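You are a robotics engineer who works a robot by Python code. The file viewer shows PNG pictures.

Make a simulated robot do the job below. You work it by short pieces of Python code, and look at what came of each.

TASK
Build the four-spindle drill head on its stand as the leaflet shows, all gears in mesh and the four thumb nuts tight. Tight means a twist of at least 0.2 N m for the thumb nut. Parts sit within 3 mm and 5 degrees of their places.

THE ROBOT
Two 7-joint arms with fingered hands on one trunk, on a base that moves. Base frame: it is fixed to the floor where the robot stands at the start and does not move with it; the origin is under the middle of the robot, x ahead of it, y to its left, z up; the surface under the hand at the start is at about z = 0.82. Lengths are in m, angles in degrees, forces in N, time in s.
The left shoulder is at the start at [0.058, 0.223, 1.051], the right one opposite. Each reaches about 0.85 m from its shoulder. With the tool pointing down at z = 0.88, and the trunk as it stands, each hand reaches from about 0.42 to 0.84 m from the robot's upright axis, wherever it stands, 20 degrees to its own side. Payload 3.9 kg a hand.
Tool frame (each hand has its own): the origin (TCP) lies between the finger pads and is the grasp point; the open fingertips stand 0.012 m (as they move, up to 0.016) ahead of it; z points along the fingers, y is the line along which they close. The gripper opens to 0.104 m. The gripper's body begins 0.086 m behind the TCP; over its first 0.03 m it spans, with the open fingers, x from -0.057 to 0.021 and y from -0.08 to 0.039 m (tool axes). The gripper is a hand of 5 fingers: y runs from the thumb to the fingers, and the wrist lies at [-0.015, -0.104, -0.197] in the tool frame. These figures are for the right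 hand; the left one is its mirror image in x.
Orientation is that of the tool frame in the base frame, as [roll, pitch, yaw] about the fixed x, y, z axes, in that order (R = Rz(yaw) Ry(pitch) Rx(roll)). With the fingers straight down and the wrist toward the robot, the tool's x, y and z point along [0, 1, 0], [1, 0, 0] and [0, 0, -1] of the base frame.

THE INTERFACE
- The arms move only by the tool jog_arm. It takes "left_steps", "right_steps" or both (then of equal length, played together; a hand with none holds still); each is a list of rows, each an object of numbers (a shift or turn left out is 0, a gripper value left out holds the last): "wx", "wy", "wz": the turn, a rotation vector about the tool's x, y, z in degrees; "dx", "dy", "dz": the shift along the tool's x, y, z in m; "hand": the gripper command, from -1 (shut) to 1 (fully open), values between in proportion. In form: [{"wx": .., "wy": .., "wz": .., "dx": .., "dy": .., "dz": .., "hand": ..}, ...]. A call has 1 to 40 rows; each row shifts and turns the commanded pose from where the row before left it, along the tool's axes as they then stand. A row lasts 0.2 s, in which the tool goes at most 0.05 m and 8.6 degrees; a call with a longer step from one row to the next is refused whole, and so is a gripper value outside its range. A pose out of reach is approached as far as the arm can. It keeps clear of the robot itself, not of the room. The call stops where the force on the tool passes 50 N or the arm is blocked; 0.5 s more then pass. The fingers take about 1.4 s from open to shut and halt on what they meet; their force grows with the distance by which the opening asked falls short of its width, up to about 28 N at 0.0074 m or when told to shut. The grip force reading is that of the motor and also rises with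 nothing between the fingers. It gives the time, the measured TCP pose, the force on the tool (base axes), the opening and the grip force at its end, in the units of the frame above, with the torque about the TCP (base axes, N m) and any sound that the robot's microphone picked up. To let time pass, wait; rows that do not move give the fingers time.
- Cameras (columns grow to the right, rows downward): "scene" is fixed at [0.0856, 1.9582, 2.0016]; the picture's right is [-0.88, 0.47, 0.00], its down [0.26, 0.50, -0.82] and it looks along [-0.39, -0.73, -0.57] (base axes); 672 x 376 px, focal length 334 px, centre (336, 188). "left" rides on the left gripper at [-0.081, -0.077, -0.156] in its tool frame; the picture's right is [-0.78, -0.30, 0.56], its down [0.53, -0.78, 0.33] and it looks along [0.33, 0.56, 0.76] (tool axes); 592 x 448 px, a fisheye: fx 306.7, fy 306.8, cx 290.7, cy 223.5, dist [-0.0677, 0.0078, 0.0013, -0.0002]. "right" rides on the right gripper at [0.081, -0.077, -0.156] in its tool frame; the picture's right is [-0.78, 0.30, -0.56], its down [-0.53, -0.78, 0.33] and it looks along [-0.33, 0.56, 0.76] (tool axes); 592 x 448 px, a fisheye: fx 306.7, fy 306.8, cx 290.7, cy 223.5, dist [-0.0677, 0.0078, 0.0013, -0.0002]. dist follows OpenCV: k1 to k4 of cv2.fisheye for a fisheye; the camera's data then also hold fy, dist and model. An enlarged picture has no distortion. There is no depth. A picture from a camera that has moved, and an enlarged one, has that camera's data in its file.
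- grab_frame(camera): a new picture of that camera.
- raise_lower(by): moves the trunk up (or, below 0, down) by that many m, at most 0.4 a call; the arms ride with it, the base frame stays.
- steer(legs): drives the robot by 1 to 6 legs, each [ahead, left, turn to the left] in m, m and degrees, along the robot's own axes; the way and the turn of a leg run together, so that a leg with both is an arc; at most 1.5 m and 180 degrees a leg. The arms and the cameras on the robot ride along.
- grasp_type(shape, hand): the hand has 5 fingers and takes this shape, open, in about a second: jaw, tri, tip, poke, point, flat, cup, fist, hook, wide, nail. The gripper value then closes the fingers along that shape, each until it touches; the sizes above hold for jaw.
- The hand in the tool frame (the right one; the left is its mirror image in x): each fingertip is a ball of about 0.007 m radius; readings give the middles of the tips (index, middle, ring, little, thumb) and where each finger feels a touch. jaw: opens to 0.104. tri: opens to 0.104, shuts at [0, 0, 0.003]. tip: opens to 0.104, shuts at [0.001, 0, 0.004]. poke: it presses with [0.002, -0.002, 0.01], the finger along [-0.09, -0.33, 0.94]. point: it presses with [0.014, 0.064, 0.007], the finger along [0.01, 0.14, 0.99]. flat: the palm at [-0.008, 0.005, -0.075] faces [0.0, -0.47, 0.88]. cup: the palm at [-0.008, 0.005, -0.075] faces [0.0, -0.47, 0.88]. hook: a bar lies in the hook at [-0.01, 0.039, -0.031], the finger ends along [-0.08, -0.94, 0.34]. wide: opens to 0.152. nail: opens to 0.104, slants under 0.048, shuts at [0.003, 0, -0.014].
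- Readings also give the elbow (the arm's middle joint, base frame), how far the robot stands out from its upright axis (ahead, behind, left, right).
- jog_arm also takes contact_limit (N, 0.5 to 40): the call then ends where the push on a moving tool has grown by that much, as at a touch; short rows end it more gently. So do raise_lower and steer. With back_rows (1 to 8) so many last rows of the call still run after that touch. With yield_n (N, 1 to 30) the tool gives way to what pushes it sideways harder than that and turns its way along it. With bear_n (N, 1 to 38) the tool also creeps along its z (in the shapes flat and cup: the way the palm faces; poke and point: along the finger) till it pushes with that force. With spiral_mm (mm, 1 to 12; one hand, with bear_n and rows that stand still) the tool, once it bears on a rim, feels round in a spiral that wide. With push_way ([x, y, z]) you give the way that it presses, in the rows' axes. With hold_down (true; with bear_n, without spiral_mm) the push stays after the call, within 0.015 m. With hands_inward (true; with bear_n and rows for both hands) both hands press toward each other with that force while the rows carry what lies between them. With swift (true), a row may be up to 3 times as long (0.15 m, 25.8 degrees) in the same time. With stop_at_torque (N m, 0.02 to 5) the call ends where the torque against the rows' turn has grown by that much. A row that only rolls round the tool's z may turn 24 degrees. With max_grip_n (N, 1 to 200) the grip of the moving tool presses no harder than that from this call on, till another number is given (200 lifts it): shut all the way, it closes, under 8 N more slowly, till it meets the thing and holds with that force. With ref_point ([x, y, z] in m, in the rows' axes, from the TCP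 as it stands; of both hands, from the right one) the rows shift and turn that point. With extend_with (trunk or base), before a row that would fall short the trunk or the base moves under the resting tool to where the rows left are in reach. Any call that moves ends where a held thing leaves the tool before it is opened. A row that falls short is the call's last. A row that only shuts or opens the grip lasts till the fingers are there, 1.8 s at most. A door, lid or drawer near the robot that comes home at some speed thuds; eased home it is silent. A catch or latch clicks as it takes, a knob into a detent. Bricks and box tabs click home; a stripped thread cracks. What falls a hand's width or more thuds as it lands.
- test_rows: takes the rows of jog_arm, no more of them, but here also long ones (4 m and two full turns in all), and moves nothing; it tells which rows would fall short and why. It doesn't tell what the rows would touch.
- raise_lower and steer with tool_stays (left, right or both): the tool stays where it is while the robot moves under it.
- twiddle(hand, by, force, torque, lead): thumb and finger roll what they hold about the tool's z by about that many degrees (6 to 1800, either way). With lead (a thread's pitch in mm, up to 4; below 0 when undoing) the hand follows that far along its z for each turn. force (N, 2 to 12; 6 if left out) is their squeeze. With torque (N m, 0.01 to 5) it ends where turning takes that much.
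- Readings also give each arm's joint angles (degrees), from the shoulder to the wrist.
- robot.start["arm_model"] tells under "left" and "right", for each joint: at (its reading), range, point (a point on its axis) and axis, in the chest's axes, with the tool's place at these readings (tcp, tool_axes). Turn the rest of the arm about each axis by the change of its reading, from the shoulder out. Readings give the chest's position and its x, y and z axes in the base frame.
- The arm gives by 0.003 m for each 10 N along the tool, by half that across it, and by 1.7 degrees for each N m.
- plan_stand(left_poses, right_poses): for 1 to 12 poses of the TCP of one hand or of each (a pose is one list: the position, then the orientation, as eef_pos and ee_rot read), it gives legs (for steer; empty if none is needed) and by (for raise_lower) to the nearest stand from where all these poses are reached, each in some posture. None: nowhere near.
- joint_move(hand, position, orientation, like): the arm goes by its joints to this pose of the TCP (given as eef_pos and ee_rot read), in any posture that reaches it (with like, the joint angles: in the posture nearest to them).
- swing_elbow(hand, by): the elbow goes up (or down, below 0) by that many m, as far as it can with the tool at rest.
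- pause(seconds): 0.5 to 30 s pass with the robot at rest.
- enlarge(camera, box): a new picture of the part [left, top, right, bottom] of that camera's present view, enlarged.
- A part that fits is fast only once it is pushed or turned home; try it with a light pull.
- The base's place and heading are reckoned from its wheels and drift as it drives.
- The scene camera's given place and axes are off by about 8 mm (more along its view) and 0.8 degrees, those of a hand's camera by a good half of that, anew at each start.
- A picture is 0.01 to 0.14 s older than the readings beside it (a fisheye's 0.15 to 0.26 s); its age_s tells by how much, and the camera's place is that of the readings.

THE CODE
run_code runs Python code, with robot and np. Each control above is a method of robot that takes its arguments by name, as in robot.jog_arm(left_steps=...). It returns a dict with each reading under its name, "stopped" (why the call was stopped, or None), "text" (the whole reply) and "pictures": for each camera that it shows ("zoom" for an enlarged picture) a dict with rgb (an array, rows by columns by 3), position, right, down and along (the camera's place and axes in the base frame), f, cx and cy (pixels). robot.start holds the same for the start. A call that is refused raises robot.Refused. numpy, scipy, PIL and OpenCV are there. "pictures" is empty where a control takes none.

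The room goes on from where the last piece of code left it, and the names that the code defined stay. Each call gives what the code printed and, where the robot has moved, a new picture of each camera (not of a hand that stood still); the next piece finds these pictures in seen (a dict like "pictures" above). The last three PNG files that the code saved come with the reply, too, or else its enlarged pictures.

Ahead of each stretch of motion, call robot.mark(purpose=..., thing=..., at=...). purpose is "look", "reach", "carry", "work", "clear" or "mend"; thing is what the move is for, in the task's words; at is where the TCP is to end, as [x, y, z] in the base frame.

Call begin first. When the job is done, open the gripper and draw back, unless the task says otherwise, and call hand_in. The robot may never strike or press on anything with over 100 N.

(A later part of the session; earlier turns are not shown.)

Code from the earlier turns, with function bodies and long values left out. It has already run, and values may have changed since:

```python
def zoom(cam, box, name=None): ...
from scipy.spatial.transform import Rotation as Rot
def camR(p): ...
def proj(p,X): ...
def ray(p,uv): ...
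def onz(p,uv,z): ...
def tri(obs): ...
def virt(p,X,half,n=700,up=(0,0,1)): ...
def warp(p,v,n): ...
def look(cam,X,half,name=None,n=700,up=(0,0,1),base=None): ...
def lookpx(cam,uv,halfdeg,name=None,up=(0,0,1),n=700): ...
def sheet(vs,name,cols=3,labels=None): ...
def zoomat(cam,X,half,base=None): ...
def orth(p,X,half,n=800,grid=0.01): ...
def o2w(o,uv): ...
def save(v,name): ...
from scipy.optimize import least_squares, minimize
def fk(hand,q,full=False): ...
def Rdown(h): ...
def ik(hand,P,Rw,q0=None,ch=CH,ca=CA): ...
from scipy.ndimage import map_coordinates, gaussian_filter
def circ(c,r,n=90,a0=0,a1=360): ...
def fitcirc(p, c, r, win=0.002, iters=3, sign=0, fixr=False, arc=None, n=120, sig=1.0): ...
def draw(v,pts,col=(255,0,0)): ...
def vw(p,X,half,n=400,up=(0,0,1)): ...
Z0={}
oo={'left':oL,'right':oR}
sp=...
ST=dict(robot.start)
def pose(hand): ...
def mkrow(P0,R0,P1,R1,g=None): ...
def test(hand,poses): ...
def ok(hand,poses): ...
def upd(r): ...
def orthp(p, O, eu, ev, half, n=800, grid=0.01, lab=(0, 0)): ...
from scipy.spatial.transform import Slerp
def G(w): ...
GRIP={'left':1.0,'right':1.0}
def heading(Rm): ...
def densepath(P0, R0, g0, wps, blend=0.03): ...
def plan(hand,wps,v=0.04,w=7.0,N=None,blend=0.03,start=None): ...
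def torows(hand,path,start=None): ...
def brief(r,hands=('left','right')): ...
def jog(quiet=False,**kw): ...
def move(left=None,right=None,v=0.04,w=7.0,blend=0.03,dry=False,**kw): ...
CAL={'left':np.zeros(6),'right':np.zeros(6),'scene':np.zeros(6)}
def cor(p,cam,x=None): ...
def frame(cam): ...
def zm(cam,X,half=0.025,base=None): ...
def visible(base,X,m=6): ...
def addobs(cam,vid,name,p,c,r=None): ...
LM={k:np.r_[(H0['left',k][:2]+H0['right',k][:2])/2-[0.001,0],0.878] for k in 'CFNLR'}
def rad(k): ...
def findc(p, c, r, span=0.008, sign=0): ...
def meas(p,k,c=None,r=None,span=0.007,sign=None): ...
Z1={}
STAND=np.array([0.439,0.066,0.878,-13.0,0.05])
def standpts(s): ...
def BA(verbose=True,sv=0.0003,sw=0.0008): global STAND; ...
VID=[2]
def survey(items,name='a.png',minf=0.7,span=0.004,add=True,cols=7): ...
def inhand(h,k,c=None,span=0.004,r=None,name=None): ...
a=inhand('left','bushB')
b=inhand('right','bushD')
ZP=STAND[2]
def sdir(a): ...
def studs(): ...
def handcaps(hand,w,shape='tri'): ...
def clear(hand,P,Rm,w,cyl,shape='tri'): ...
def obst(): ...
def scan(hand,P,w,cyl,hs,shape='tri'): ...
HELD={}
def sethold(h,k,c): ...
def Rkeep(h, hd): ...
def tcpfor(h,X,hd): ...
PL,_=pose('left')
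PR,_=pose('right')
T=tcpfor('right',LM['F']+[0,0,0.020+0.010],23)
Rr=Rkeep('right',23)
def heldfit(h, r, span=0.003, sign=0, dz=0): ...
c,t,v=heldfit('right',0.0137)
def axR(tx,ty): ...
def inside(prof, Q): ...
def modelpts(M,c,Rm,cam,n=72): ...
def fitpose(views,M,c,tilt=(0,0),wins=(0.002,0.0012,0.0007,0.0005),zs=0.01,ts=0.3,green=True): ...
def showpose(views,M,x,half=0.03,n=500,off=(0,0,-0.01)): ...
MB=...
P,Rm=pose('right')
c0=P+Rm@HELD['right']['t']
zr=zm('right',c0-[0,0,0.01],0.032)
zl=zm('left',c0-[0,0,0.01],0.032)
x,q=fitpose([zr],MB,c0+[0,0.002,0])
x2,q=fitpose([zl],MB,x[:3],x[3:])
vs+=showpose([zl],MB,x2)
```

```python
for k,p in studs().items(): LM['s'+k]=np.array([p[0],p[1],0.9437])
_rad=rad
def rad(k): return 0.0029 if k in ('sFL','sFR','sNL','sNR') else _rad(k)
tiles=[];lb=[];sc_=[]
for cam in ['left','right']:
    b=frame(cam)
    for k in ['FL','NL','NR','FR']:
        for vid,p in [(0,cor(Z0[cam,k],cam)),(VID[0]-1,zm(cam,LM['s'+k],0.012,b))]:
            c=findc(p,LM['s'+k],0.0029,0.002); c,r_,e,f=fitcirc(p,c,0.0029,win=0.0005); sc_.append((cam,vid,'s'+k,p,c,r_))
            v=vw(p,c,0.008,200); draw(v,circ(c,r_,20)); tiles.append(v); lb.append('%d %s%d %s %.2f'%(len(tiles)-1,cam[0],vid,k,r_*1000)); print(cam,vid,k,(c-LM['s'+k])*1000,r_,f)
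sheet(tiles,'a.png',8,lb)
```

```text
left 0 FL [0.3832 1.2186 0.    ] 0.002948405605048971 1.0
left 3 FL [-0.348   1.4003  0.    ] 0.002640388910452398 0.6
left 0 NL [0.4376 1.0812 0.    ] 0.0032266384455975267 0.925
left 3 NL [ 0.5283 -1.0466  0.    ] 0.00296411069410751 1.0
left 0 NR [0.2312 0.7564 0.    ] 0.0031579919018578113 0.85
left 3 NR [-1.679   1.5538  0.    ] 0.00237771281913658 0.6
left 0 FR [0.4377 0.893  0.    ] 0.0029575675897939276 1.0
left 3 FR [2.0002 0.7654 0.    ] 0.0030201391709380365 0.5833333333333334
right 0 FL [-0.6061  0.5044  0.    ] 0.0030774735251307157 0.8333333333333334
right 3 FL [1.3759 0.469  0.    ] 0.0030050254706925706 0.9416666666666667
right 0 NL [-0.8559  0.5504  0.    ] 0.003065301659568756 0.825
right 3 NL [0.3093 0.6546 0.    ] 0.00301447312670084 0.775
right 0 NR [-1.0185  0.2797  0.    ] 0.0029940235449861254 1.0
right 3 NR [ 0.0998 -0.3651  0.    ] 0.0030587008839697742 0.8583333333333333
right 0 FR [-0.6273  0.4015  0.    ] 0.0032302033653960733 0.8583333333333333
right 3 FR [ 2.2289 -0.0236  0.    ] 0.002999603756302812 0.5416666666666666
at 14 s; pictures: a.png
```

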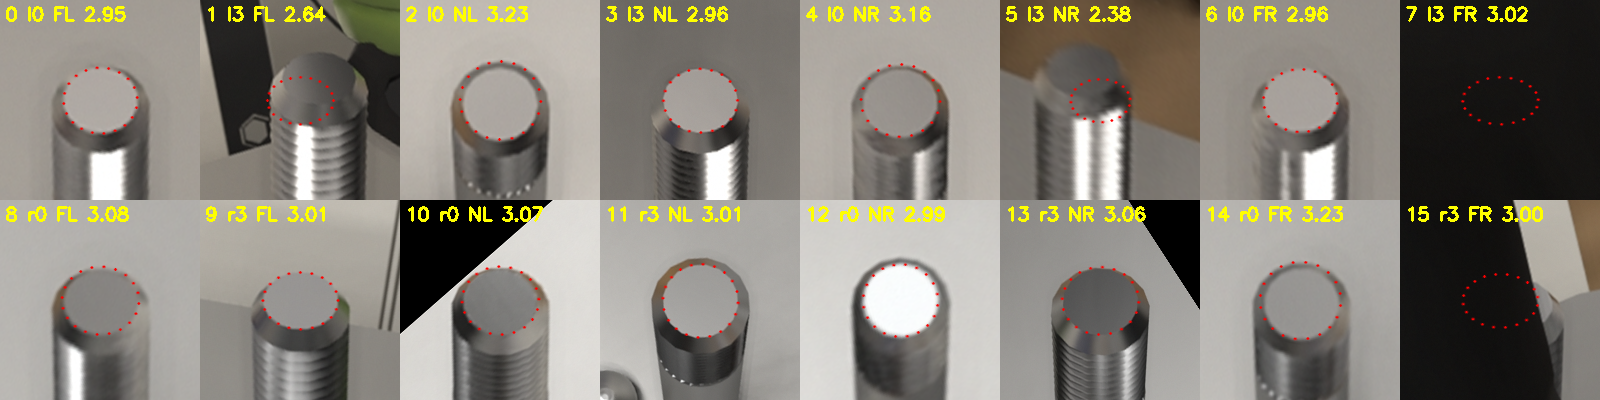

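```python
MS=dict(circles=[(0.003,0),(0.004,-0.001)],sides=[(0.00395,-0.012,-0.001)],prof=[(-0.001,0,-1,-1,0.004,0.003),(-0.06,-0.001,-1,-1,0.004,0.004)])
def coarse(p,M,c,span=0.003,step=0.0004,tilt=(0,0)):
    img=gaussian_filter(p['rgb'].astype(float),(1.5,1.5,0)); gx=np.gradient(img,axis=1); gy=np.gradient(img,axis=0)
    Rm=axR(*tilt); Pm,Tm=modelpts(M,np.array(c),Rm,p['position'],48); Pm=Pm@Rm.T; Tm=Tm@Rm.T
    uv=proj(p,c+Pm); tv=proj(p,c+Pm+1e-4*Tm)-uv; tv/=np.linalg.norm(tv,axis=1)[:,None]+1e-12
    g=np.arange(-span,span+1e-9,step); O=np.stack(np.meshgrid(g,g,[0]),-1).reshape(-1,3)+c
    U=proj(p,(O[:,None]+Pm[None]).reshape(-1,3)); H,W=img.shape[:2]
    iu=np.clip(np.round(U[:,0]).astype(int),0,W-1); iv=np.clip(np.round(U[:,1]).astype(int),0,H-1)
    e=np.linalg.norm(gx[iv,iu].reshape(len(O),-1,3)*(-tv[None,:,1,None])+gy[iv,iu].reshape(len(O),-1,3)*tv[None,:,0,None],axis=2)
    return O[np.sqrt(e).mean(1).argmax()]
def fitup(p,M,c,span=0.003):
    c=coarse(p,M,np.array(c,float),span); x,q=fitpose([p],M,c,wins=(0.0006,0.0004),zs=1e-6,ts=1e-5); return x[:3],q
tiles=[];lb=[]
for i,(cam,vid,k,p,c,r_) in enumerate(sc_):
    if i in (7,15): continue
    c,q=fitup(p,MS,LM[k]); print(cam,vid,k,(c-LM[k])*1000,q); tiles+=showpose([p],MS,np.r_[c,0,0],0.008,200,(0,0,-0.002)); lb.append('%s%d %s %.2f'%(cam[0],vid,k,q))
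    if q>0.75: addobs(cam,vid,k,p,c)
sheet(tiles,'a.png',7,lb)
s=BA()
for k in ['sFL','sNL','sNR','sFR']:
    d=LM[k]-STAND[:3]; print(k,np.hypot(*d[:2]),np.degrees(np.arctan2(d[1],d[0]))-STAND[3],d[2])
```

```text
left 0 sFL [ 0.2758  1.2654 -0.    ] 0.8947368421052632
left 3 sFL [ 0.7647 -1.2326 -0.    ] 0.782608695652174
left 0 sNL [ 0.1204  1.3178 -0.    ] 0.9767441860465116
left 3 sNL [ 0.4661 -0.9678 -0.    ] 0.7869822485207101
left 0 sNR [ 0.142   1.0801 -0.    ] 0.8662790697674418
left 3 sNR [ 0.1512  3.4061 -0.    ] 0.6883116883116883
left 0 sFR [ 0.3496  1.0011 -0.    ] 0.8698224852071006
right 0 sFL [-0.68   0.253 -0.   ] 0.8654970760233918
right 3 sFL [ 1.2975  0.4567 -0.    ] 0.7530864197530864
right 0 sNL [-0.8543  0.4473 -0.    ] 0.725609756097561
right 3 sNL [ 0.2349  0.5753 -0.    ] 0.9825581395348837
right 0 sNR [-0.9987  0.219  -0.    ] 0.9534883720930233
right 3 sNR [ 0.1105 -0.0483 -0.    ] 0.872093023255814
right 0 sFR [-0.8506  0.0505 -0.    ] 0.9069767441860465
left mm [-3.4876  0.9192 -4.0899] +- [0.4128 0.3866 0.9306] deg [-0.2024  0.2395  0.1377] +- [0.0699 0.0662 0.0721]
right mm [ 0.3183 -0.8215 -2.0959] +- [0.4462 0.3976 0.9015] deg [-0.3776 -0.1351 -0.1523] +- [0.0813 0.0721 0.0715]
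stand [  0.4403   0.0671   0.884  -12.8367   0.05  ] [ 0.537   0.3567  0.7999 86.8214  0.0191] hole r 0.010147797227482217 cost 67.31225476882327
res holes 0.05251717982370548 0.25755657475355337 others 0.10565938770070753 0.36269271210114684
view offs max 0.9086346552964473 0.08978848277121022
  bushA [0.5406 0.2999 0.8397] [13.57 13.94 13.82]
  bushB [0.3718 0.2481 0.8397] [13.59]
  bushB_old [0.4567 0.2491 0.8398] [13.55 13.57 13.81]
  bushC [0.4066 0.4117 0.8398] [13.57 13.58]
  bushD [ 0.5479 -0.1734  0.8397] [13.86 13.71 13.65 13.73]
  bushE [ 0.4116 -0.4542  0.8397] [13.61]
  nutA [0.5705 0.3584 0.8363] [12.75]
  nutB [0.4867 0.3113 0.8363] [12.89]
  nutC [0.3879 0.2961 0.8363] [12.98 12.87 12.79]
  nutD [ 0.5445 -0.1155  0.8363] [12.76 13.02 12.96 12.81]
  sFL [0.4929 0.1003 0.9439] [0. 0. 0. 0.]
  sFR [0.4734 0.0145 0.9438] [0. 0.]
  sNL [0.4071 0.1198 0.9437] [0. 0. 0.]
  sNR [0.3876 0.0341 0.9438] [0. 0. 0.]
sFL 0.062179863481489885 45.10908880797335 0.059863671466718116
sNL 0.06228937678241665 134.99167139452047 0.05968756546445564
sNR 0.06217337978544945 -135.10812904783344 0.059773285482557115
sFR 0.06214649624435708 -44.93590472630747 0.059734599964661794
at 14 s; pictures: a.png
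```

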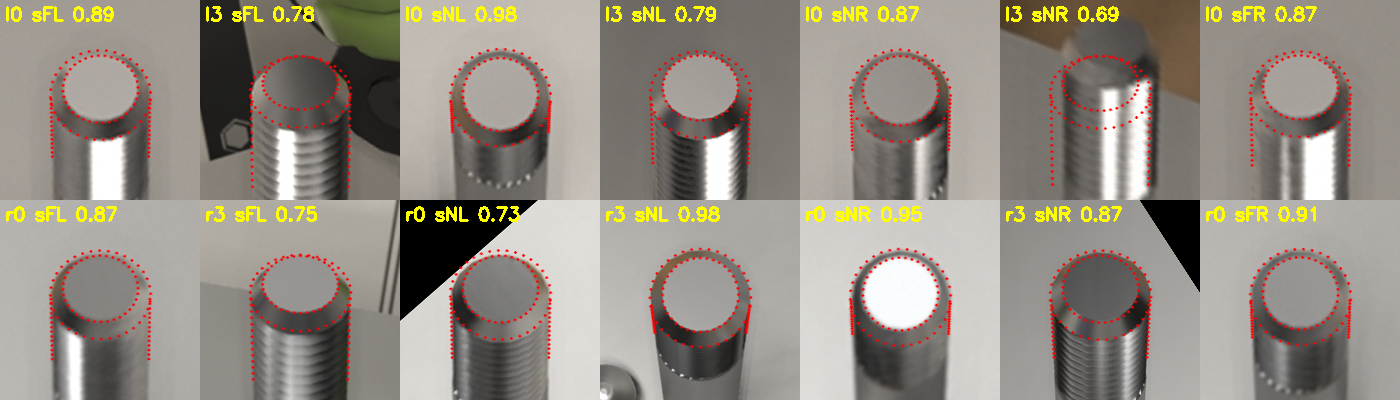

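```python
ZP=STAND[2]
def studs(): return {k:STAND[:3]+0.044*np.sqrt(2)*sdir(a) for k,a in dict(FL=45,NL=135,NR=-135,FR=-45).items()}
for k,p in studs().items(): LM['s'+k]=p+[0,0,0.0598]
FEAT={k:('hole',LM[k].copy()) for k in 'CFNLR'}
FEAT.update({k:(MS,LM[k].copy()) for k in ['sFL','sNL','sNR','sFR']})
def occl(cam,X,o,w=None):
    # is X hidden from o by either hand?
    for h in ('left','right'):
        P,Rm=pose(h); pts,rs=handcaps(h,max(ST[h+'_opening'],0.002),'tri' if ST[h+'_shape']=='tri' else 'tip'); W=P+pts@Rm.T
        d=X-o; D=np.linalg.norm(d); d=d/D; s=(W-o)@d; dist=np.linalg.norm(W-o-np.outer(s,d),axis=1)
        if ((dist<rs)&(s>0)&(s<D)).any(): return True
    return False
def anchor(cam,skip=(),show=None):
    b=frame(cam); obs=[]; tiles=[]; lb=[]
    for k,(M,X) in FEAT.items():
        if k in skip or not visible(b,X,14) or occl(cam,X,b['position']): continue
        if M=='hole':
            p=zm(cam,X,0.018,b); c,r,e,f=meas(p,'C',X,span=0.003); good=f>0.8 and abs(r-0.01015)<0.0003
            if show: v=vw(p,c,0.016,200); draw(v,circ(c,r,30)); tiles.append(v)
        else:
            hf=max(e[0] for e in M['circles'])+0.008
            p=zm(cam,X,hf,b); c,f=fitup(p,M,X); good=f>0.72
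            if show: tiles+=showpose([p],M,np.r_[c,0,0],hf,200,(0,0,-0.002))
        lb.append('%s %.2f'%(k,f))
        if good: d=camR(p)@(c-p['position']); obs.append((k,X,d/np.linalg.norm(d),0.00007 if M=='hole' else 0.00012))
    if show and tiles: sheet(tiles,show,7,lb)
    def res(x):
        q=cor(b,cam,CAL[cam]+x); Rc=camR(q); out=[]
        for k,X,d,sg in obs:
            v=Rc@(X-q['position']); out.append((v-d*np.linalg.norm(v))/sg)
        return out
    if not obs: print(cam,'no anchors'); return CAL[cam].copy()
    x=np.zeros(6)
    for it in range(4):
        s=least_squares(lambda x:np.r_[np.concatenate(res(x)),x[:3]/0.0008,x[3:]/0.0015],x,x_scale=0.001,loss='soft_l1',f_scale=1.5); x=s.x
        e=np.array([np.linalg.norm(r)*o[3] for r,o in zip(res(x),obs)])
        if e.max()>0.0005 and len(obs)>2: obs.pop(e.argmax())
        else: break
    print(cam,'anchor',[o[0] for o in obs],'res',np.round(e*1000,2),'off',np.round(x[:3]*1000,2),np.round(np.degrees(x[3:]),2))
    return CAL[cam]+x
def partpose(h,M,c0,cams=('left','right'),tilt=(0,0),half=0.032,off=(0,0,-0.01),name='a.png',span=0.004,skip=(),A=None,zs=0.01):
    views=[]
    for cam in cams:
        if not visible(frame(cam),c0+off,15): continue
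        a=A[cam] if A else anchor(cam,skip); views.append(cor(zm(cam,c0+np.array(off),half),cam,a))
    own=views[0] if len(views)==1 or h==cams[0] else views[-1]
    c=coarse(own,M,np.array(c0),span,tilt=tilt); x,q=fitpose([own],M,c,tilt,zs=min(zs,0.002))
    print('own view',x[:3],np.degrees(x[3:]),round(q,2))
    if len(views)>1: x,q=fitpose(views,M,x[:3],x[3:],zs=zs); print('both    ',x[:3],np.degrees(x[3:]),round(q,2))
    sheet(showpose(views,M,x,half,600,off),name,2)
    return x,q
x,q=partpose('right',MB,c0+[0,0.002,0])
bot=x[:3]+axR(*x[3:])@[0,0,-0.02]; print('bottom - hole',(bot-LM['F'])*1000)
```

```text
left anchor ['C', 'N', 'L', 'R', 'sFL', 'sNL'] res [0.01 0.03 0.04 0.01 0.04 0.06] off [-0.9   0.87 -0.39] [ 0.1   0.02 -0.02]
right anchor ['C', 'N', 'L', 'R', 'sFL', 'sNL'] res [0.   0.01 0.   0.01 0.05 0.08] off [-0.33  0.51  0.38] [0.06 0.02 0.  ]
own view [0.4875 0.0583 0.9134] [-3.0382 -0.2897] 0.87
both     [0.4873 0.0583 0.9135] [-3.1308 -0.4323] 0.84
bottom - hole [-1.5613  1.2582  9.5431]
at 14 s; pictures: a.png
```

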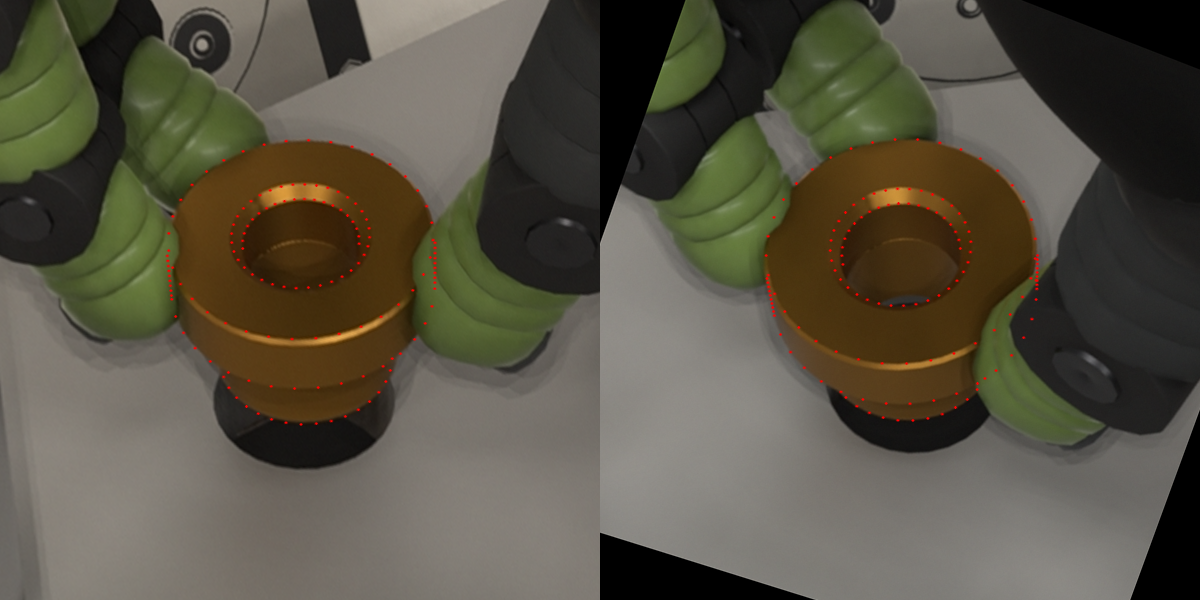

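```python
def aligned(h,x,top,yaw=0):
    P,Rm=pose(h); Rc=Rot.from_euler('z',yaw,degrees=True).as_matrix()@axR(*x[3:5]).T
    return np.array(top)+Rc@(P-x[:3]),Rc@Rm
def insert(h,x,top,above,lim=6,step=0.003,yaw=0,extra=0.0,**kw):
    # square the part up `above` its seat, then go straight down to the seat
    Pt,Rt=aligned(h,x,top,yaw); P,Rm=pose(h); A=Pt+[0,0,above]
    n1=int(max(2,np.ceil(np.linalg.norm(A-P)/0.004),np.ceil(np.degrees(Rot.from_matrix(Rm.T@Rt).magnitude())/3)))
    sl=Slerp([0,1],Rot.from_matrix([Rm,Rt])); path=[]
    for s in np.arange(1,n1+1)/n1:
        e=1-(1-s)**2; path.append((np.r_[(P+(A-P)*e)[:2],(P+(A-P)*s)[2]],sl(e).as_matrix(),GRIP[h]))
    n2=int(np.ceil((above+extra)/step))
    path+=[(A-[0,0,(above+extra)*s],Rt,GRIP[h]) for s in np.arange(1,n2+1)/n2]
    r=jog(**{h+'_steps':torows(h,path)},contact_limit=lim,**kw)
    print('  left to go mm',(pose(h)[0]-Pt)*1000); return r
robot.mark(purpose='carry',thing='bushing',at=(LM['F']+[0,0,0.008]).tolist())
r=insert('right',x,LM['F']+[0,0,0.008],0.0145,lim=6)
P,Rm=pose('right')
x,q=partpose('right',MB,LM['F']+[0,0,P[2]-ZP],skip='F',off=(0,0,-0.004)); print((x[:3]-LM['F'])*1000)
```

```text
t 16.2 stopped: stopped in row 7 (right hand): the force on the tool changed by as much as was asked; the commanded pose now lies on the row's line, as far along as the tool got
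  right [0.4903 0.0519 0.9003] hd 23.3 tilt -1.2 3.0 F [-0.4, 0.3, -1.7] M [0.03, -0.01, 0.0] open 0.0187 grip 12.9
   > left_touch: [[-0.0077, 0.0129, 0.0041], [0.005, 0.0142, 0.0026], -, -, [-0.0001, -0.0127, 0.0034]]
   > right_touch: [[0.0083, 0.0133, 0.004], [-0.0051, 0.0109, 0.004], -, -, [0.0018, -0.0133, 0.0037]]
   > right joints allow a turn about the tool's z of: [330.0, -40.0]
   > stopped in row 7 (right hand): the force on the tool changed by as much as was asked; the commanded pose now lies on the row's line, as far along as the tool got
  left to go mm [-0.1073 -0.5846  9.0155]
left anchor ['C', 'N', 'L', 'R', 'sFL', 'sNL'] res [0.01 0.04 0.03 0.02 0.05 0.07] off [-0.12  0.21  0.09] [ 0.11  0.01 -0.02]
right anchor ['C', 'N', 'L', 'R', 'sFL', 'sNL'] res [0.02 0.01 0.02 0.02 0.07 0.11] off [ 0.98 -0.14  0.55] [ 0.05  0.   -0.12]
own view [0.4895 0.055  0.9011] [ 3.5076 -0.993 ] 0.84
both     [0.4894 0.0551 0.9014] [ 2.6025 -0.5744] 0.81
[ 0.315  -0.9156 17.3775]
at 16 s; pictures: scene, right, a.png
```

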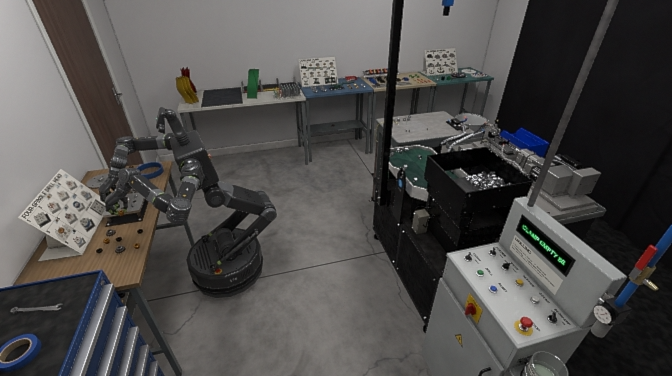

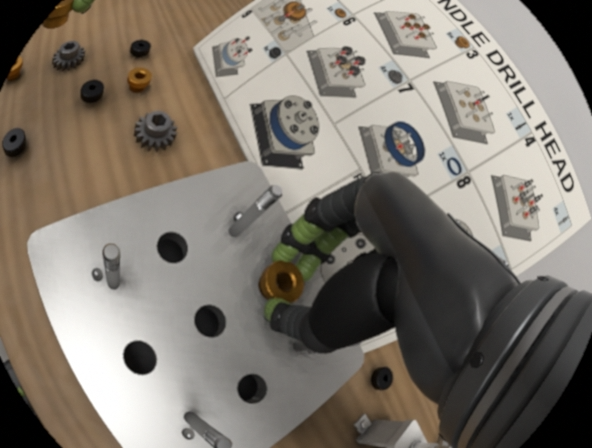

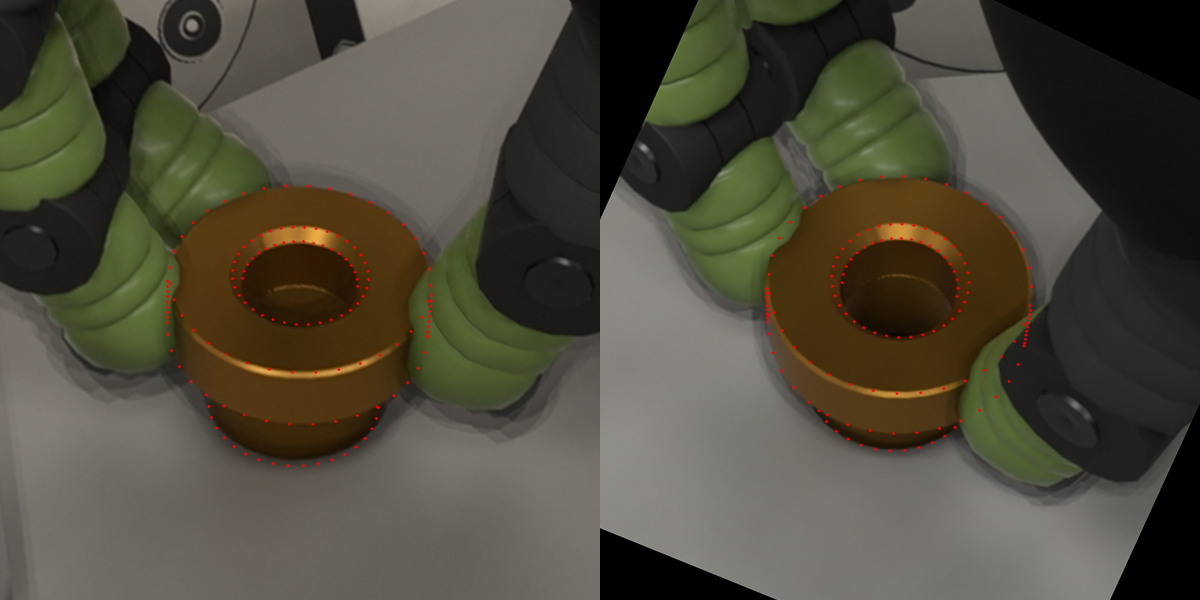

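```python
P,Rm=pose('right'); d=LM['F']-x[:3]; d[2]=0
path=[(P+d,Rm,-1.0)]+[(P+d-[0,0,0.0023*i],Rm,-1.0) for i in range(1,5)]
robot.mark(purpose='work',thing='bushing',at=(P+d-[0,0,0.009]).tolist())
r=jog(right_steps=torows('right',path),contact_limit=10)
P,Rm=pose('right')
x,q=partpose('right',MB,LM['F']+[0,0,P[2]-ZP+0.001],skip='F',off=(0,0,-0.004)); print((x[:3]-LM['F'])*1000)
```

```text
t 17.8 stopped: None
  right [0.4894 0.0513 0.8953] hd 23.3 tilt -1.0 3.1 F [-1.6, -1.0, 9.5] M [-0.04, 0.19, 0.02] open 0.0183 grip 15.3
   > left_touch: [[-0.0073, 0.0125, 0.0047], [0.0049, 0.0143, 0.0026], -, -, [0.0002, -0.0123, 0.0026]]
   > right_touch: [[0.0079, 0.0136, 0.0042], [-0.0057, 0.0119, 0.0037], -, -, [0.0021, -0.0159, 0.0069]]
   > right joints allow a turn about the tool's z of: [330.0, -40.0]
left anchor ['C', 'N', 'L', 'R', 'sFL', 'sNL'] res [0.01 0.06 0.02 0.04 0.05 0.09] off [ 0.14 -0.48 -1.31] [ 0.07 -0.    0.09]
right anchor ['C', 'N', 'L', 'R', 'sFL', 'sNL'] res [0.01 0.02 0.05 0.02 0.07 0.08] off [0.16 0.35 0.18] [-0.05 -0.01 -0.09]
own view [0.4891 0.0555 0.8967] [ 1.4092 -0.2667] 0.83
both     [0.4888 0.0556 0.8973] [ 1.2845 -0.1954] 0.81
[-0.2846 -0.393  13.2322]
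at 18 s; pictures: scene, right, a.png
```

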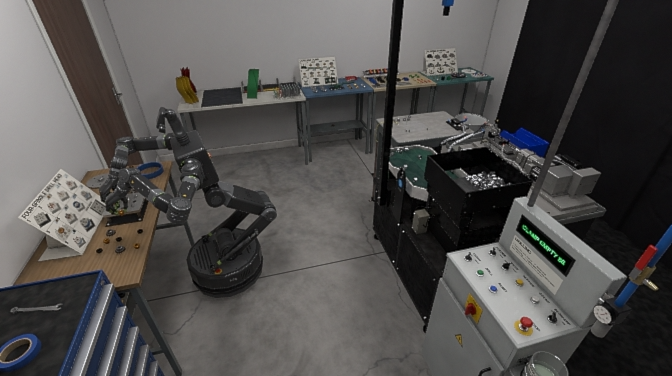

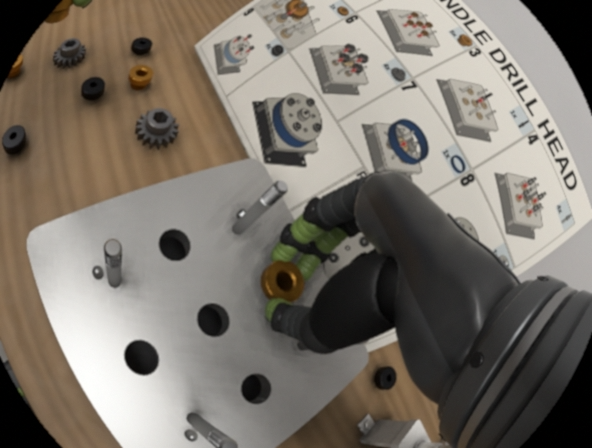

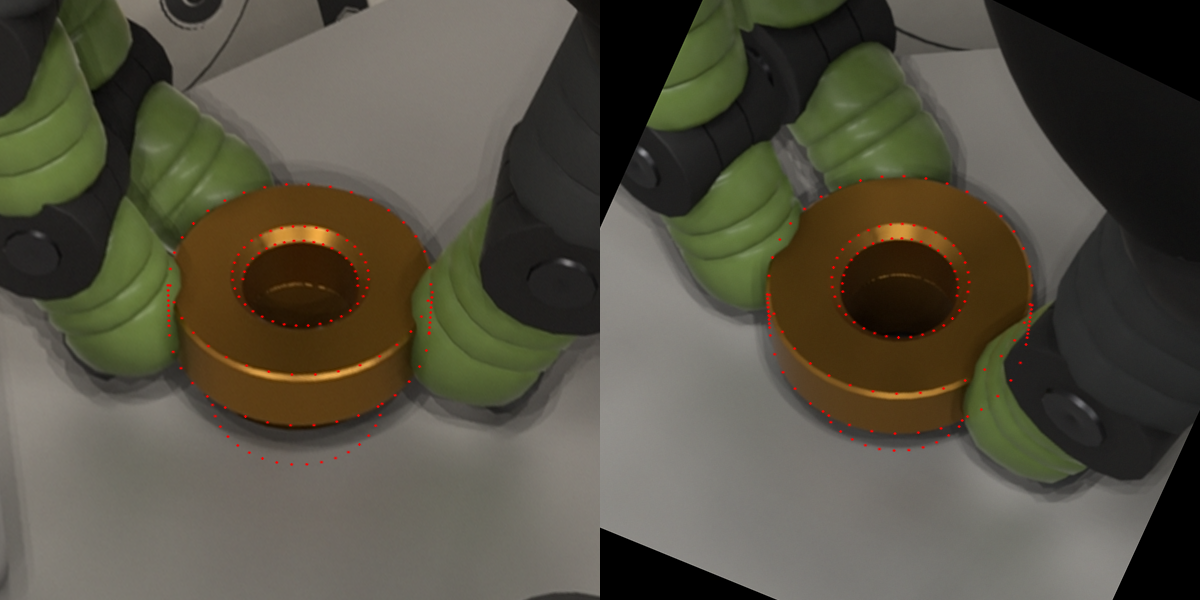

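```python
robot.mark(purpose='clear',thing='bushing',at=(P+[0,0,0.006]).tolist())
r=jog(right_steps=[dict(dz=-0.003,hand=G(0.035)),dict(dz=-0.003),dict()])
MB2=dict(circles=[(0.0138,-0.0002),(0.014,-0.008,'near'),(0.0072,0),(0.0061,-0.0011)],sides=[(0.014,-0.0075,-0.001)],prof=MB['prof'])
x,q=partpose('right',MB2,LM['F']+[0,0,0.009],skip='F',off=(0,0,-0.004)); print((x[:3]-LM['F'])*1000)
```

```text
t 18.9 stopped: None
  right [0.4894 0.0535 0.8962] hd 23.3 tilt -1.1 3.0 F [-0.4, 0.4, 0.4] M [-0.02, -0.02, -0.02] open 0.035 grip 0.0
   > left_touch: [[-0.0066, 0.0134, 0.0035], [0.0049, 0.0139, 0.0026], -, -, [0.0001, -0.012, 0.0034]]
   > right joints allow a turn about the tool's z of: [330.0, -40.0]
left anchor ['C', 'N', 'L', 'R', 'sNL'] res [0.01 0.05 0.02 0.03 0.07] off [ 0.33 -0.6  -0.99] [0.07 0.01 0.07]
right anchor ['C', 'N', 'L', 'R', 'sFL', 'sNL'] res [0.01 0.04 0.03 0.02 0.05 0.03] off [ 0.69  0.59 -0.05] [ 0.    0.01 -0.01]
own view [0.489  0.0563 0.8924] [0.8092 1.5006] 0.84
both     [0.489  0.0563 0.8923] [0.5813 1.3559] 0.84
[-0.055   0.301   8.2759]
at 19 s; pictures: scene, right, a.png
```

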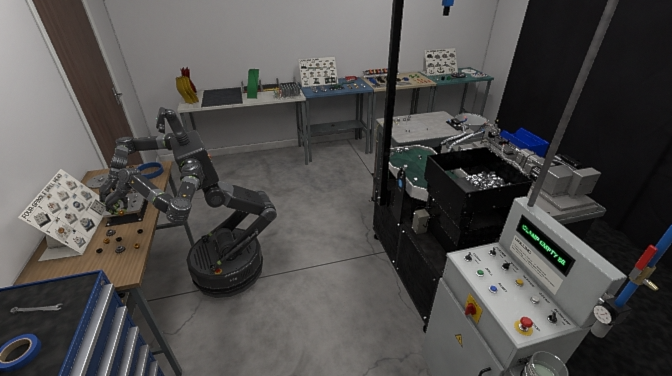

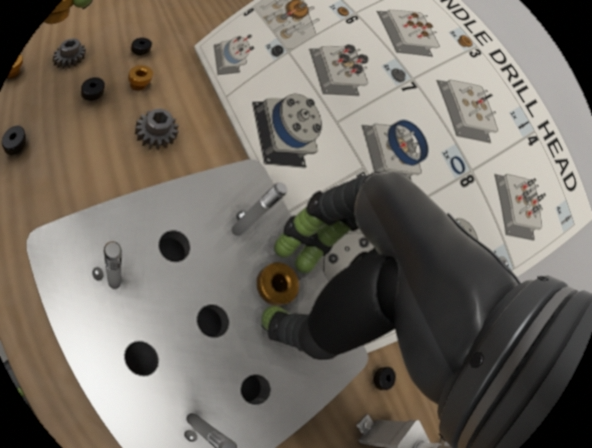

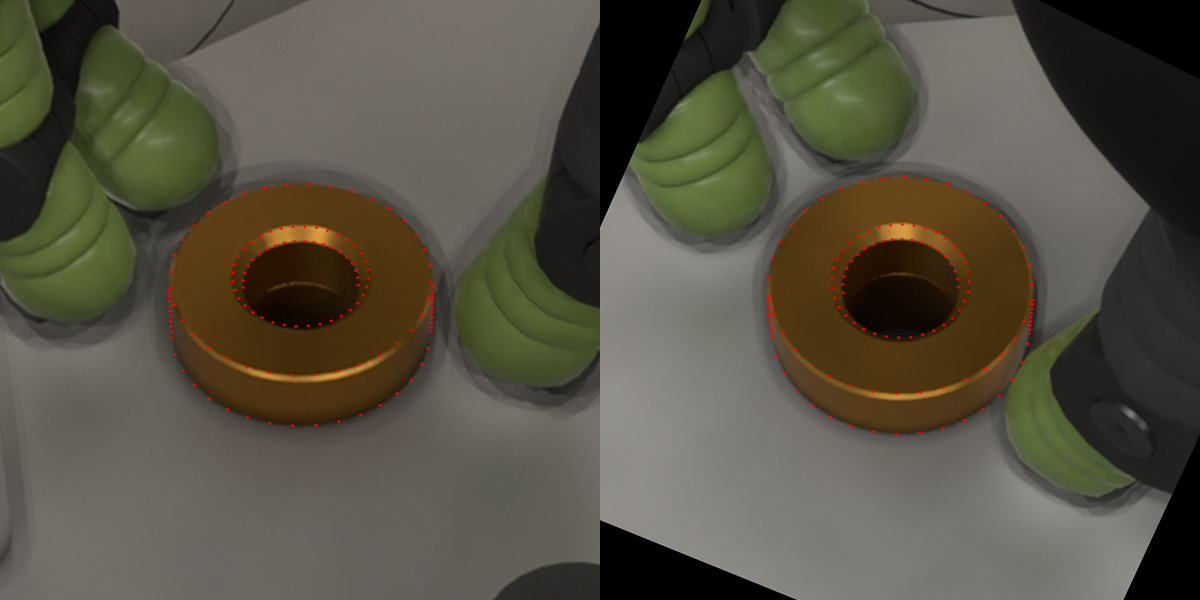

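```python
MB2=dict(circles=[(0.0135,0),(0.014,-0.0005,'near'),(0.014,-0.008,'near'),(0.0072,0),(0.0062,-0.001)],sides=[(0.014,-0.0075,-0.001)],prof=[(-0.0005,0,0.0062,0.0072,0.014,0.0135),(-0.008,-0.0005,0.0062,0.0062,0.014,0.014),(-0.020,-0.008,0.0062,0.0062,0.0094,0.0102)])
MB=dict(circles=MB2['circles']+[(0.0093,-0.0198,'near')],sides=MB2['sides']+[(0.01,-0.015,-0.008)],prof=MB2['prof'])
x,q=partpose('right',MB2,LM['F']+[0,0,0.008],skip='F',off=(0,0,-0.004),name='b.png'); print((x[:3]-LM['F'])*1000)
FEAT['F']=(MB2,LM['F']+[0,0,0.008])
def move(left=None,right=None,v=0.04,w=7.0,blend=0.03,dry=False,delay={},**kw):
    W={h:p for h,p in (('left',left),('right',right)) if p}
    need={h:plan(h,W[h],v,w,None,blend)[1] for h in W}
    N=max(need[h]+delay.get(h,0) for h in W); rows={}
    for h in W:
        d=delay.get(h,0); n=min(N-d,int(need[h]*1.6)+1)
        rows[h+'_steps']=[dict(dx=0.0) for _ in range(d)]+torows(h,plan(h,W[h],v,w,n,blend)[0])+[dict(dx=0.0) for _ in range(N-d-n)]
    t=robot.test_rows(**{k:r[:40] for k,r in rows.items()})
    if dry: return rows,t['text']
    if 'fall short' in t['text']: raise Exception(t['text'])
    for i in range(0,N,40):
        r=jog(**{k:x[i:i+40] for k,x in rows.items()},**kw)
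        if r['stopped']: break
    return r
# the left bushing as it now sits in the hand
P,Rm=pose('left'); xl,q=partpose('left',MB,P+Rm@HELD['left']['t'],cams=('left',),A={'left':CAL['left']})
def rehold(h,x):
    P,Rm=pose(h); Rc=axR(*x[3:5]).T
    HELD[h].update(t=Rm.T@(x[:3]-P),Rg=Rc@Rm,hd=heading(Rm)); print(h,'in hand mm',HELD[h]['t']*1000)
rehold('left',xl)
```

```text
left anchor ['C', 'N', 'L', 'R', 'sNL'] res [0.01 0.05 0.02 0.03 0.07] off [ 0.33 -0.6  -0.98] [0.07 0.01 0.07]
right anchor ['C', 'N', 'L', 'R', 'sFL', 'sNL'] res [0.01 0.04 0.03 0.02 0.05 0.03] off [ 0.7   0.59 -0.05] [ 0.    0.01 -0.01]
own view [0.489  0.0563 0.8921] [-0.2498 -0.6937] 0.81
both     [0.4889 0.0563 0.8922] [-0.1091 -0.4832] 0.83
[-0.1183  0.3169  8.2027]
own view [0.4332 0.2809 0.9704] [1.0721 0.7082] 0.78
left in hand mm [ 0.4001  2.8677 -0.9385]
at 19 s; pictures: b.png, a.png
```

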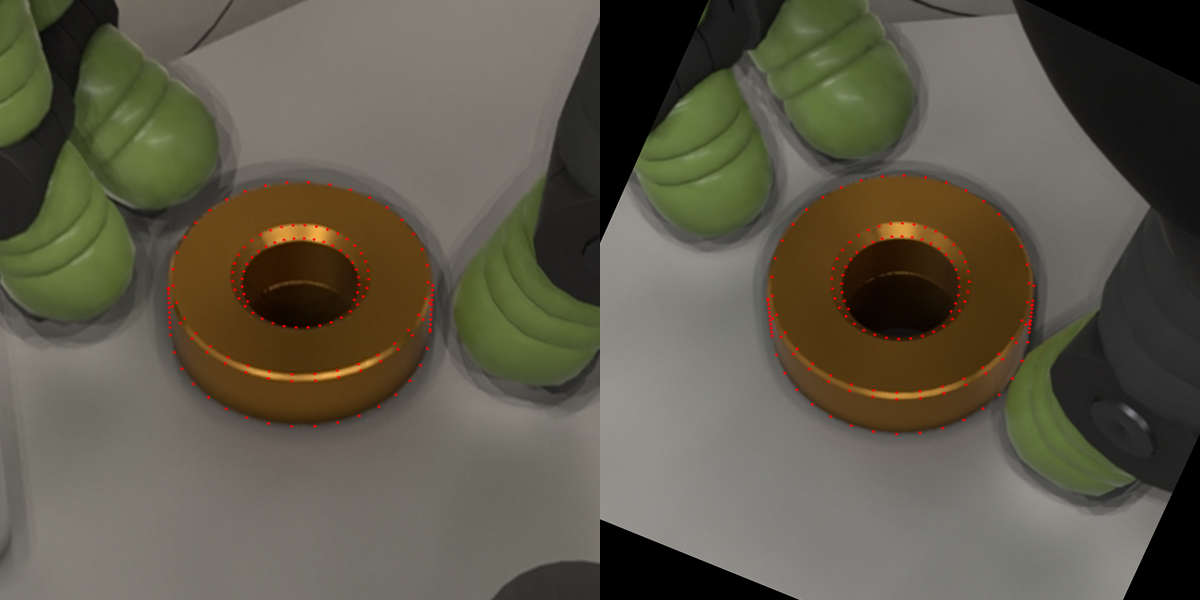

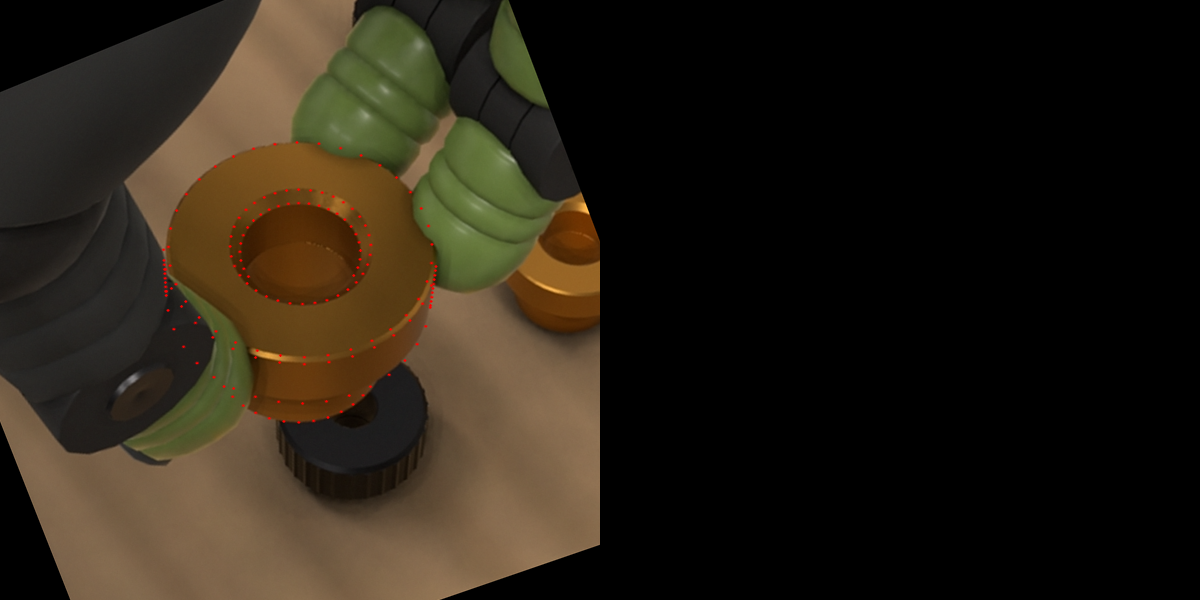

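```python
PL,_=pose('left'); PR,_=pose('right')
T=tcpfor('left',LM['C']+[0,0,0.029],-5); E=LM['bushE']
robot.mark(purpose='carry',thing='bushing',at=T.tolist())
r=move(right=[((PR[0],PR[1],0.985),Rdown(23)),((0.46,-0.20,1.0),Rdown(5)),((E[0],E[1],0.96),Rdown(-20),G(0.042)),((E[0],E[1],0.875),)],
       left=[((0.432,0.2,0.995),),((T[0],T[1],0.99),Rkeep('left',-5)),(T,)],delay={'left':6},blend=0.03)
def held(h,M,**kw):
    P,Rm=pose(h); Rc=Rm@Rkeep(h,heading(Rm)).T; t=Rot.from_matrix(Rc).as_rotvec()[:2]
    return partpose(h,M,P+Rm@HELD[h]['t'],tilt=t,**kw)
x,q=held('left',MB,cams=('left',),skip=['C']); print('bottom - hole',(x[:3]+axR(*x[3:])@[0,0,-0.02]-LM['C'])*1000)
def onbench(h,k,M,half=0.03,span=0.005,name='b.png',off=(0,0,-0.008)):
    p=zm(h,LM[k]+off,half); c,q=fitup(p,M,LM[k],span); print(k,c,'moved mm',(c-LM[k])*1000,'q %.2f'%q)
    sheet(showpose([p],M,np.r_[c,0,0],half,500,off),name,1); return c,q
cE,q=onbench('right','bushE',MB)
```

```text
t 23.9 stopped: None
  left [0.4387 0.0662 0.9134] hd -4.9 tilt -0.8 -1.3 F [-0.4, -0.2, -0.3] M [0.01, 0.0, 0.0] open 0.0202 grip 15.1
  right [ 0.4101 -0.4551  0.8764] hd -20.3 tilt 0.2 0.1 F [-0.1, 0.8, -0.2] M [-0.01, -0.02, -0.01] open 0.0421 grip 0.1
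   > left_touch: [[-0.0056, 0.0134, 0.0028], [0.0065, 0.0147, 0.0027], -, -, [0.0015, -0.0121, 0.0029]]
   > left joints allow a turn about the tool's z of: [240.0, -130.0]
   > right joints allow a turn about the tool's z of: [320.0, -30.0]
left anchor ['N', 'R', 'sNL', 'sNR', 'sFR'] res [0.04 0.03 0.04 0.04 0.06] off [ 0.62 -1.73 -0.62] [-0.02  0.01 -0.01]
own view [0.4407 0.0678 0.9135] [-1.3366 -0.3586] 0.74
bottom - hole [0.5246 0.2488 9.526 ]
bushE [ 0.4126 -0.4519  0.8397] moved mm [0.9884 2.2656 0.    ] q 0.79
at 24 s; pictures: scene, right, left, a.png, b.png
```

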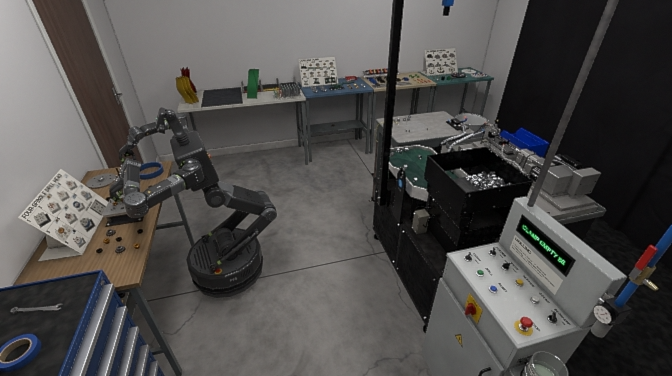

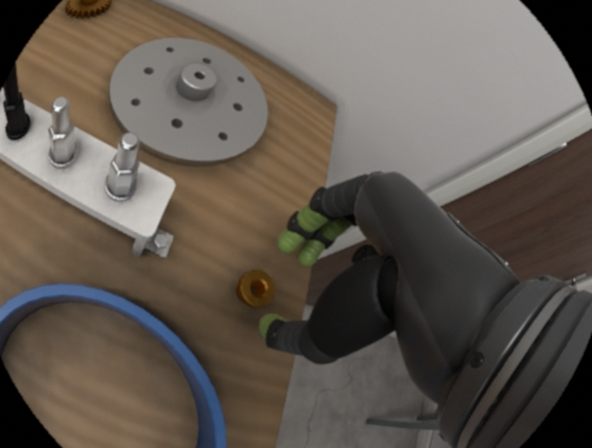

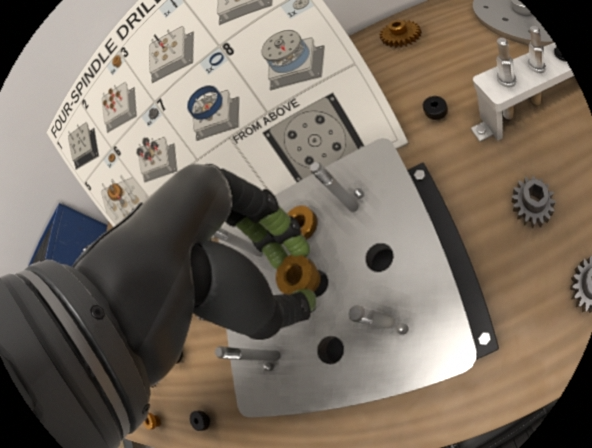

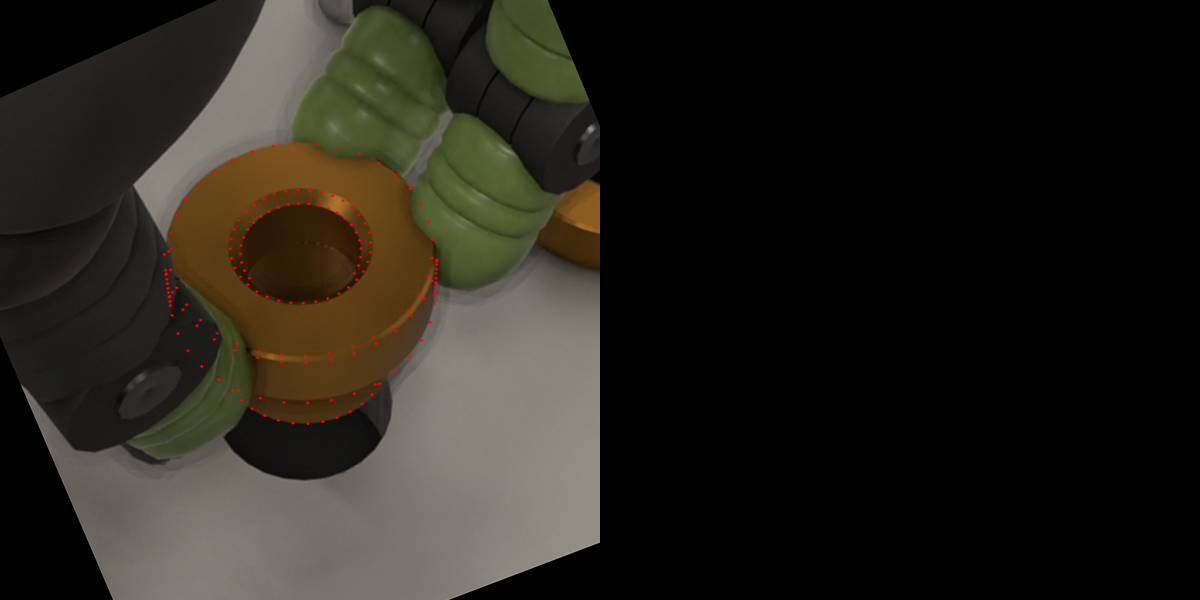

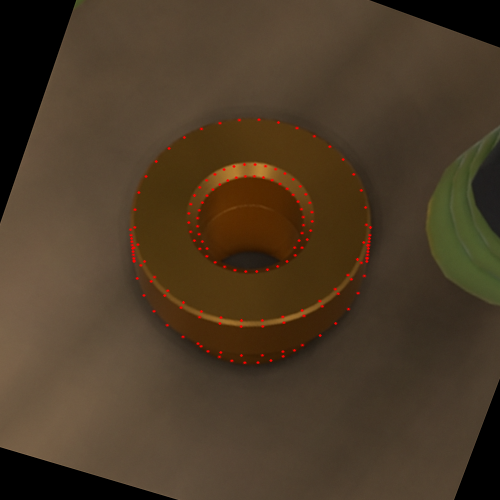

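```python
def hidden(W,o):
    m=np.zeros(len(W),bool); d=W-o; D=np.linalg.norm(d,axis=1); d=d/D[:,None]
    for h in ('left','right'):
        P,Rm=pose(h)
        if np.linalg.norm(P-W.mean(0))>0.25: continue
        tips=np.array(ST[h+'_fingertips']); w=tips[0,1]-tips[4,1]-0.014
        pts,rs=handcaps(h,max(w,0.002),'tri' if ST[h+'_shape']=='tri' else 'tip'); C=P+(pts+[0,(tips[0,1]+tips[4,1])/2,0])@Rm.T-o
        s=d@C.T; dist2=(C**2).sum(1)[None]-s**2; m|=((dist2<rs[None]**2)&(s<D[:,None])).any(1)
    return m
_modelpts=modelpts
def modelpts(M,c,Rm,cam,n=72):
    P,T=_modelpts(M,c,Rm,cam,n); m=~hidden(c+P@Rm.T,np.array(cam))
    return (P[m],T[m]) if m.sum()>20 else (P,T)
x,q=held('left',MB,cams=('left',),skip=['C']); print('bottom - hole',(x[:3]+axR(*x[3:])@[0,0,-0.02]-LM['C'])*1000)
ZS={}
b=frame('right'); bl=frame('left')
for i in range(5): LM['rk%d'%i]=np.array([0.4835,-0.171,0.9])+i*0.044*np.array([-0.222,-0.975,0])
for i in range(5):
    for cam,bb in (('right',b),('left',bl)):
        if visible(bb,LM['rk%d'%i]): ZS[cam,'rk%d'%i]=zm(cam,LM['rk%d'%i]+[0,0,0.012*(i==2)],0.055,bb)
ZS['cover']=zm('right',onz(b,(190,98),0.828)[0],0.1,b); ZS['ringfull']=b
sheet([vw(p,LM[k[1]]+[0,0,0.01],0.05,500) for k,p in ZS.items() if k[1][:2]=='rk'],'b.png',3)
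```

```text
left anchor ['N', 'R', 'sNR', 'sFR'] res [0.03 0.03 0.04 0.05] off [ 0.61 -1.75 -0.62] [-0.02  0.   -0.02]
own view [0.4404 0.0676 0.914 ] [-1.5596 -0.7405] 0.81
bottom - hole [ 0.3736  0.0072 10.0018]
at 24 s; pictures: a.png, b.png
```

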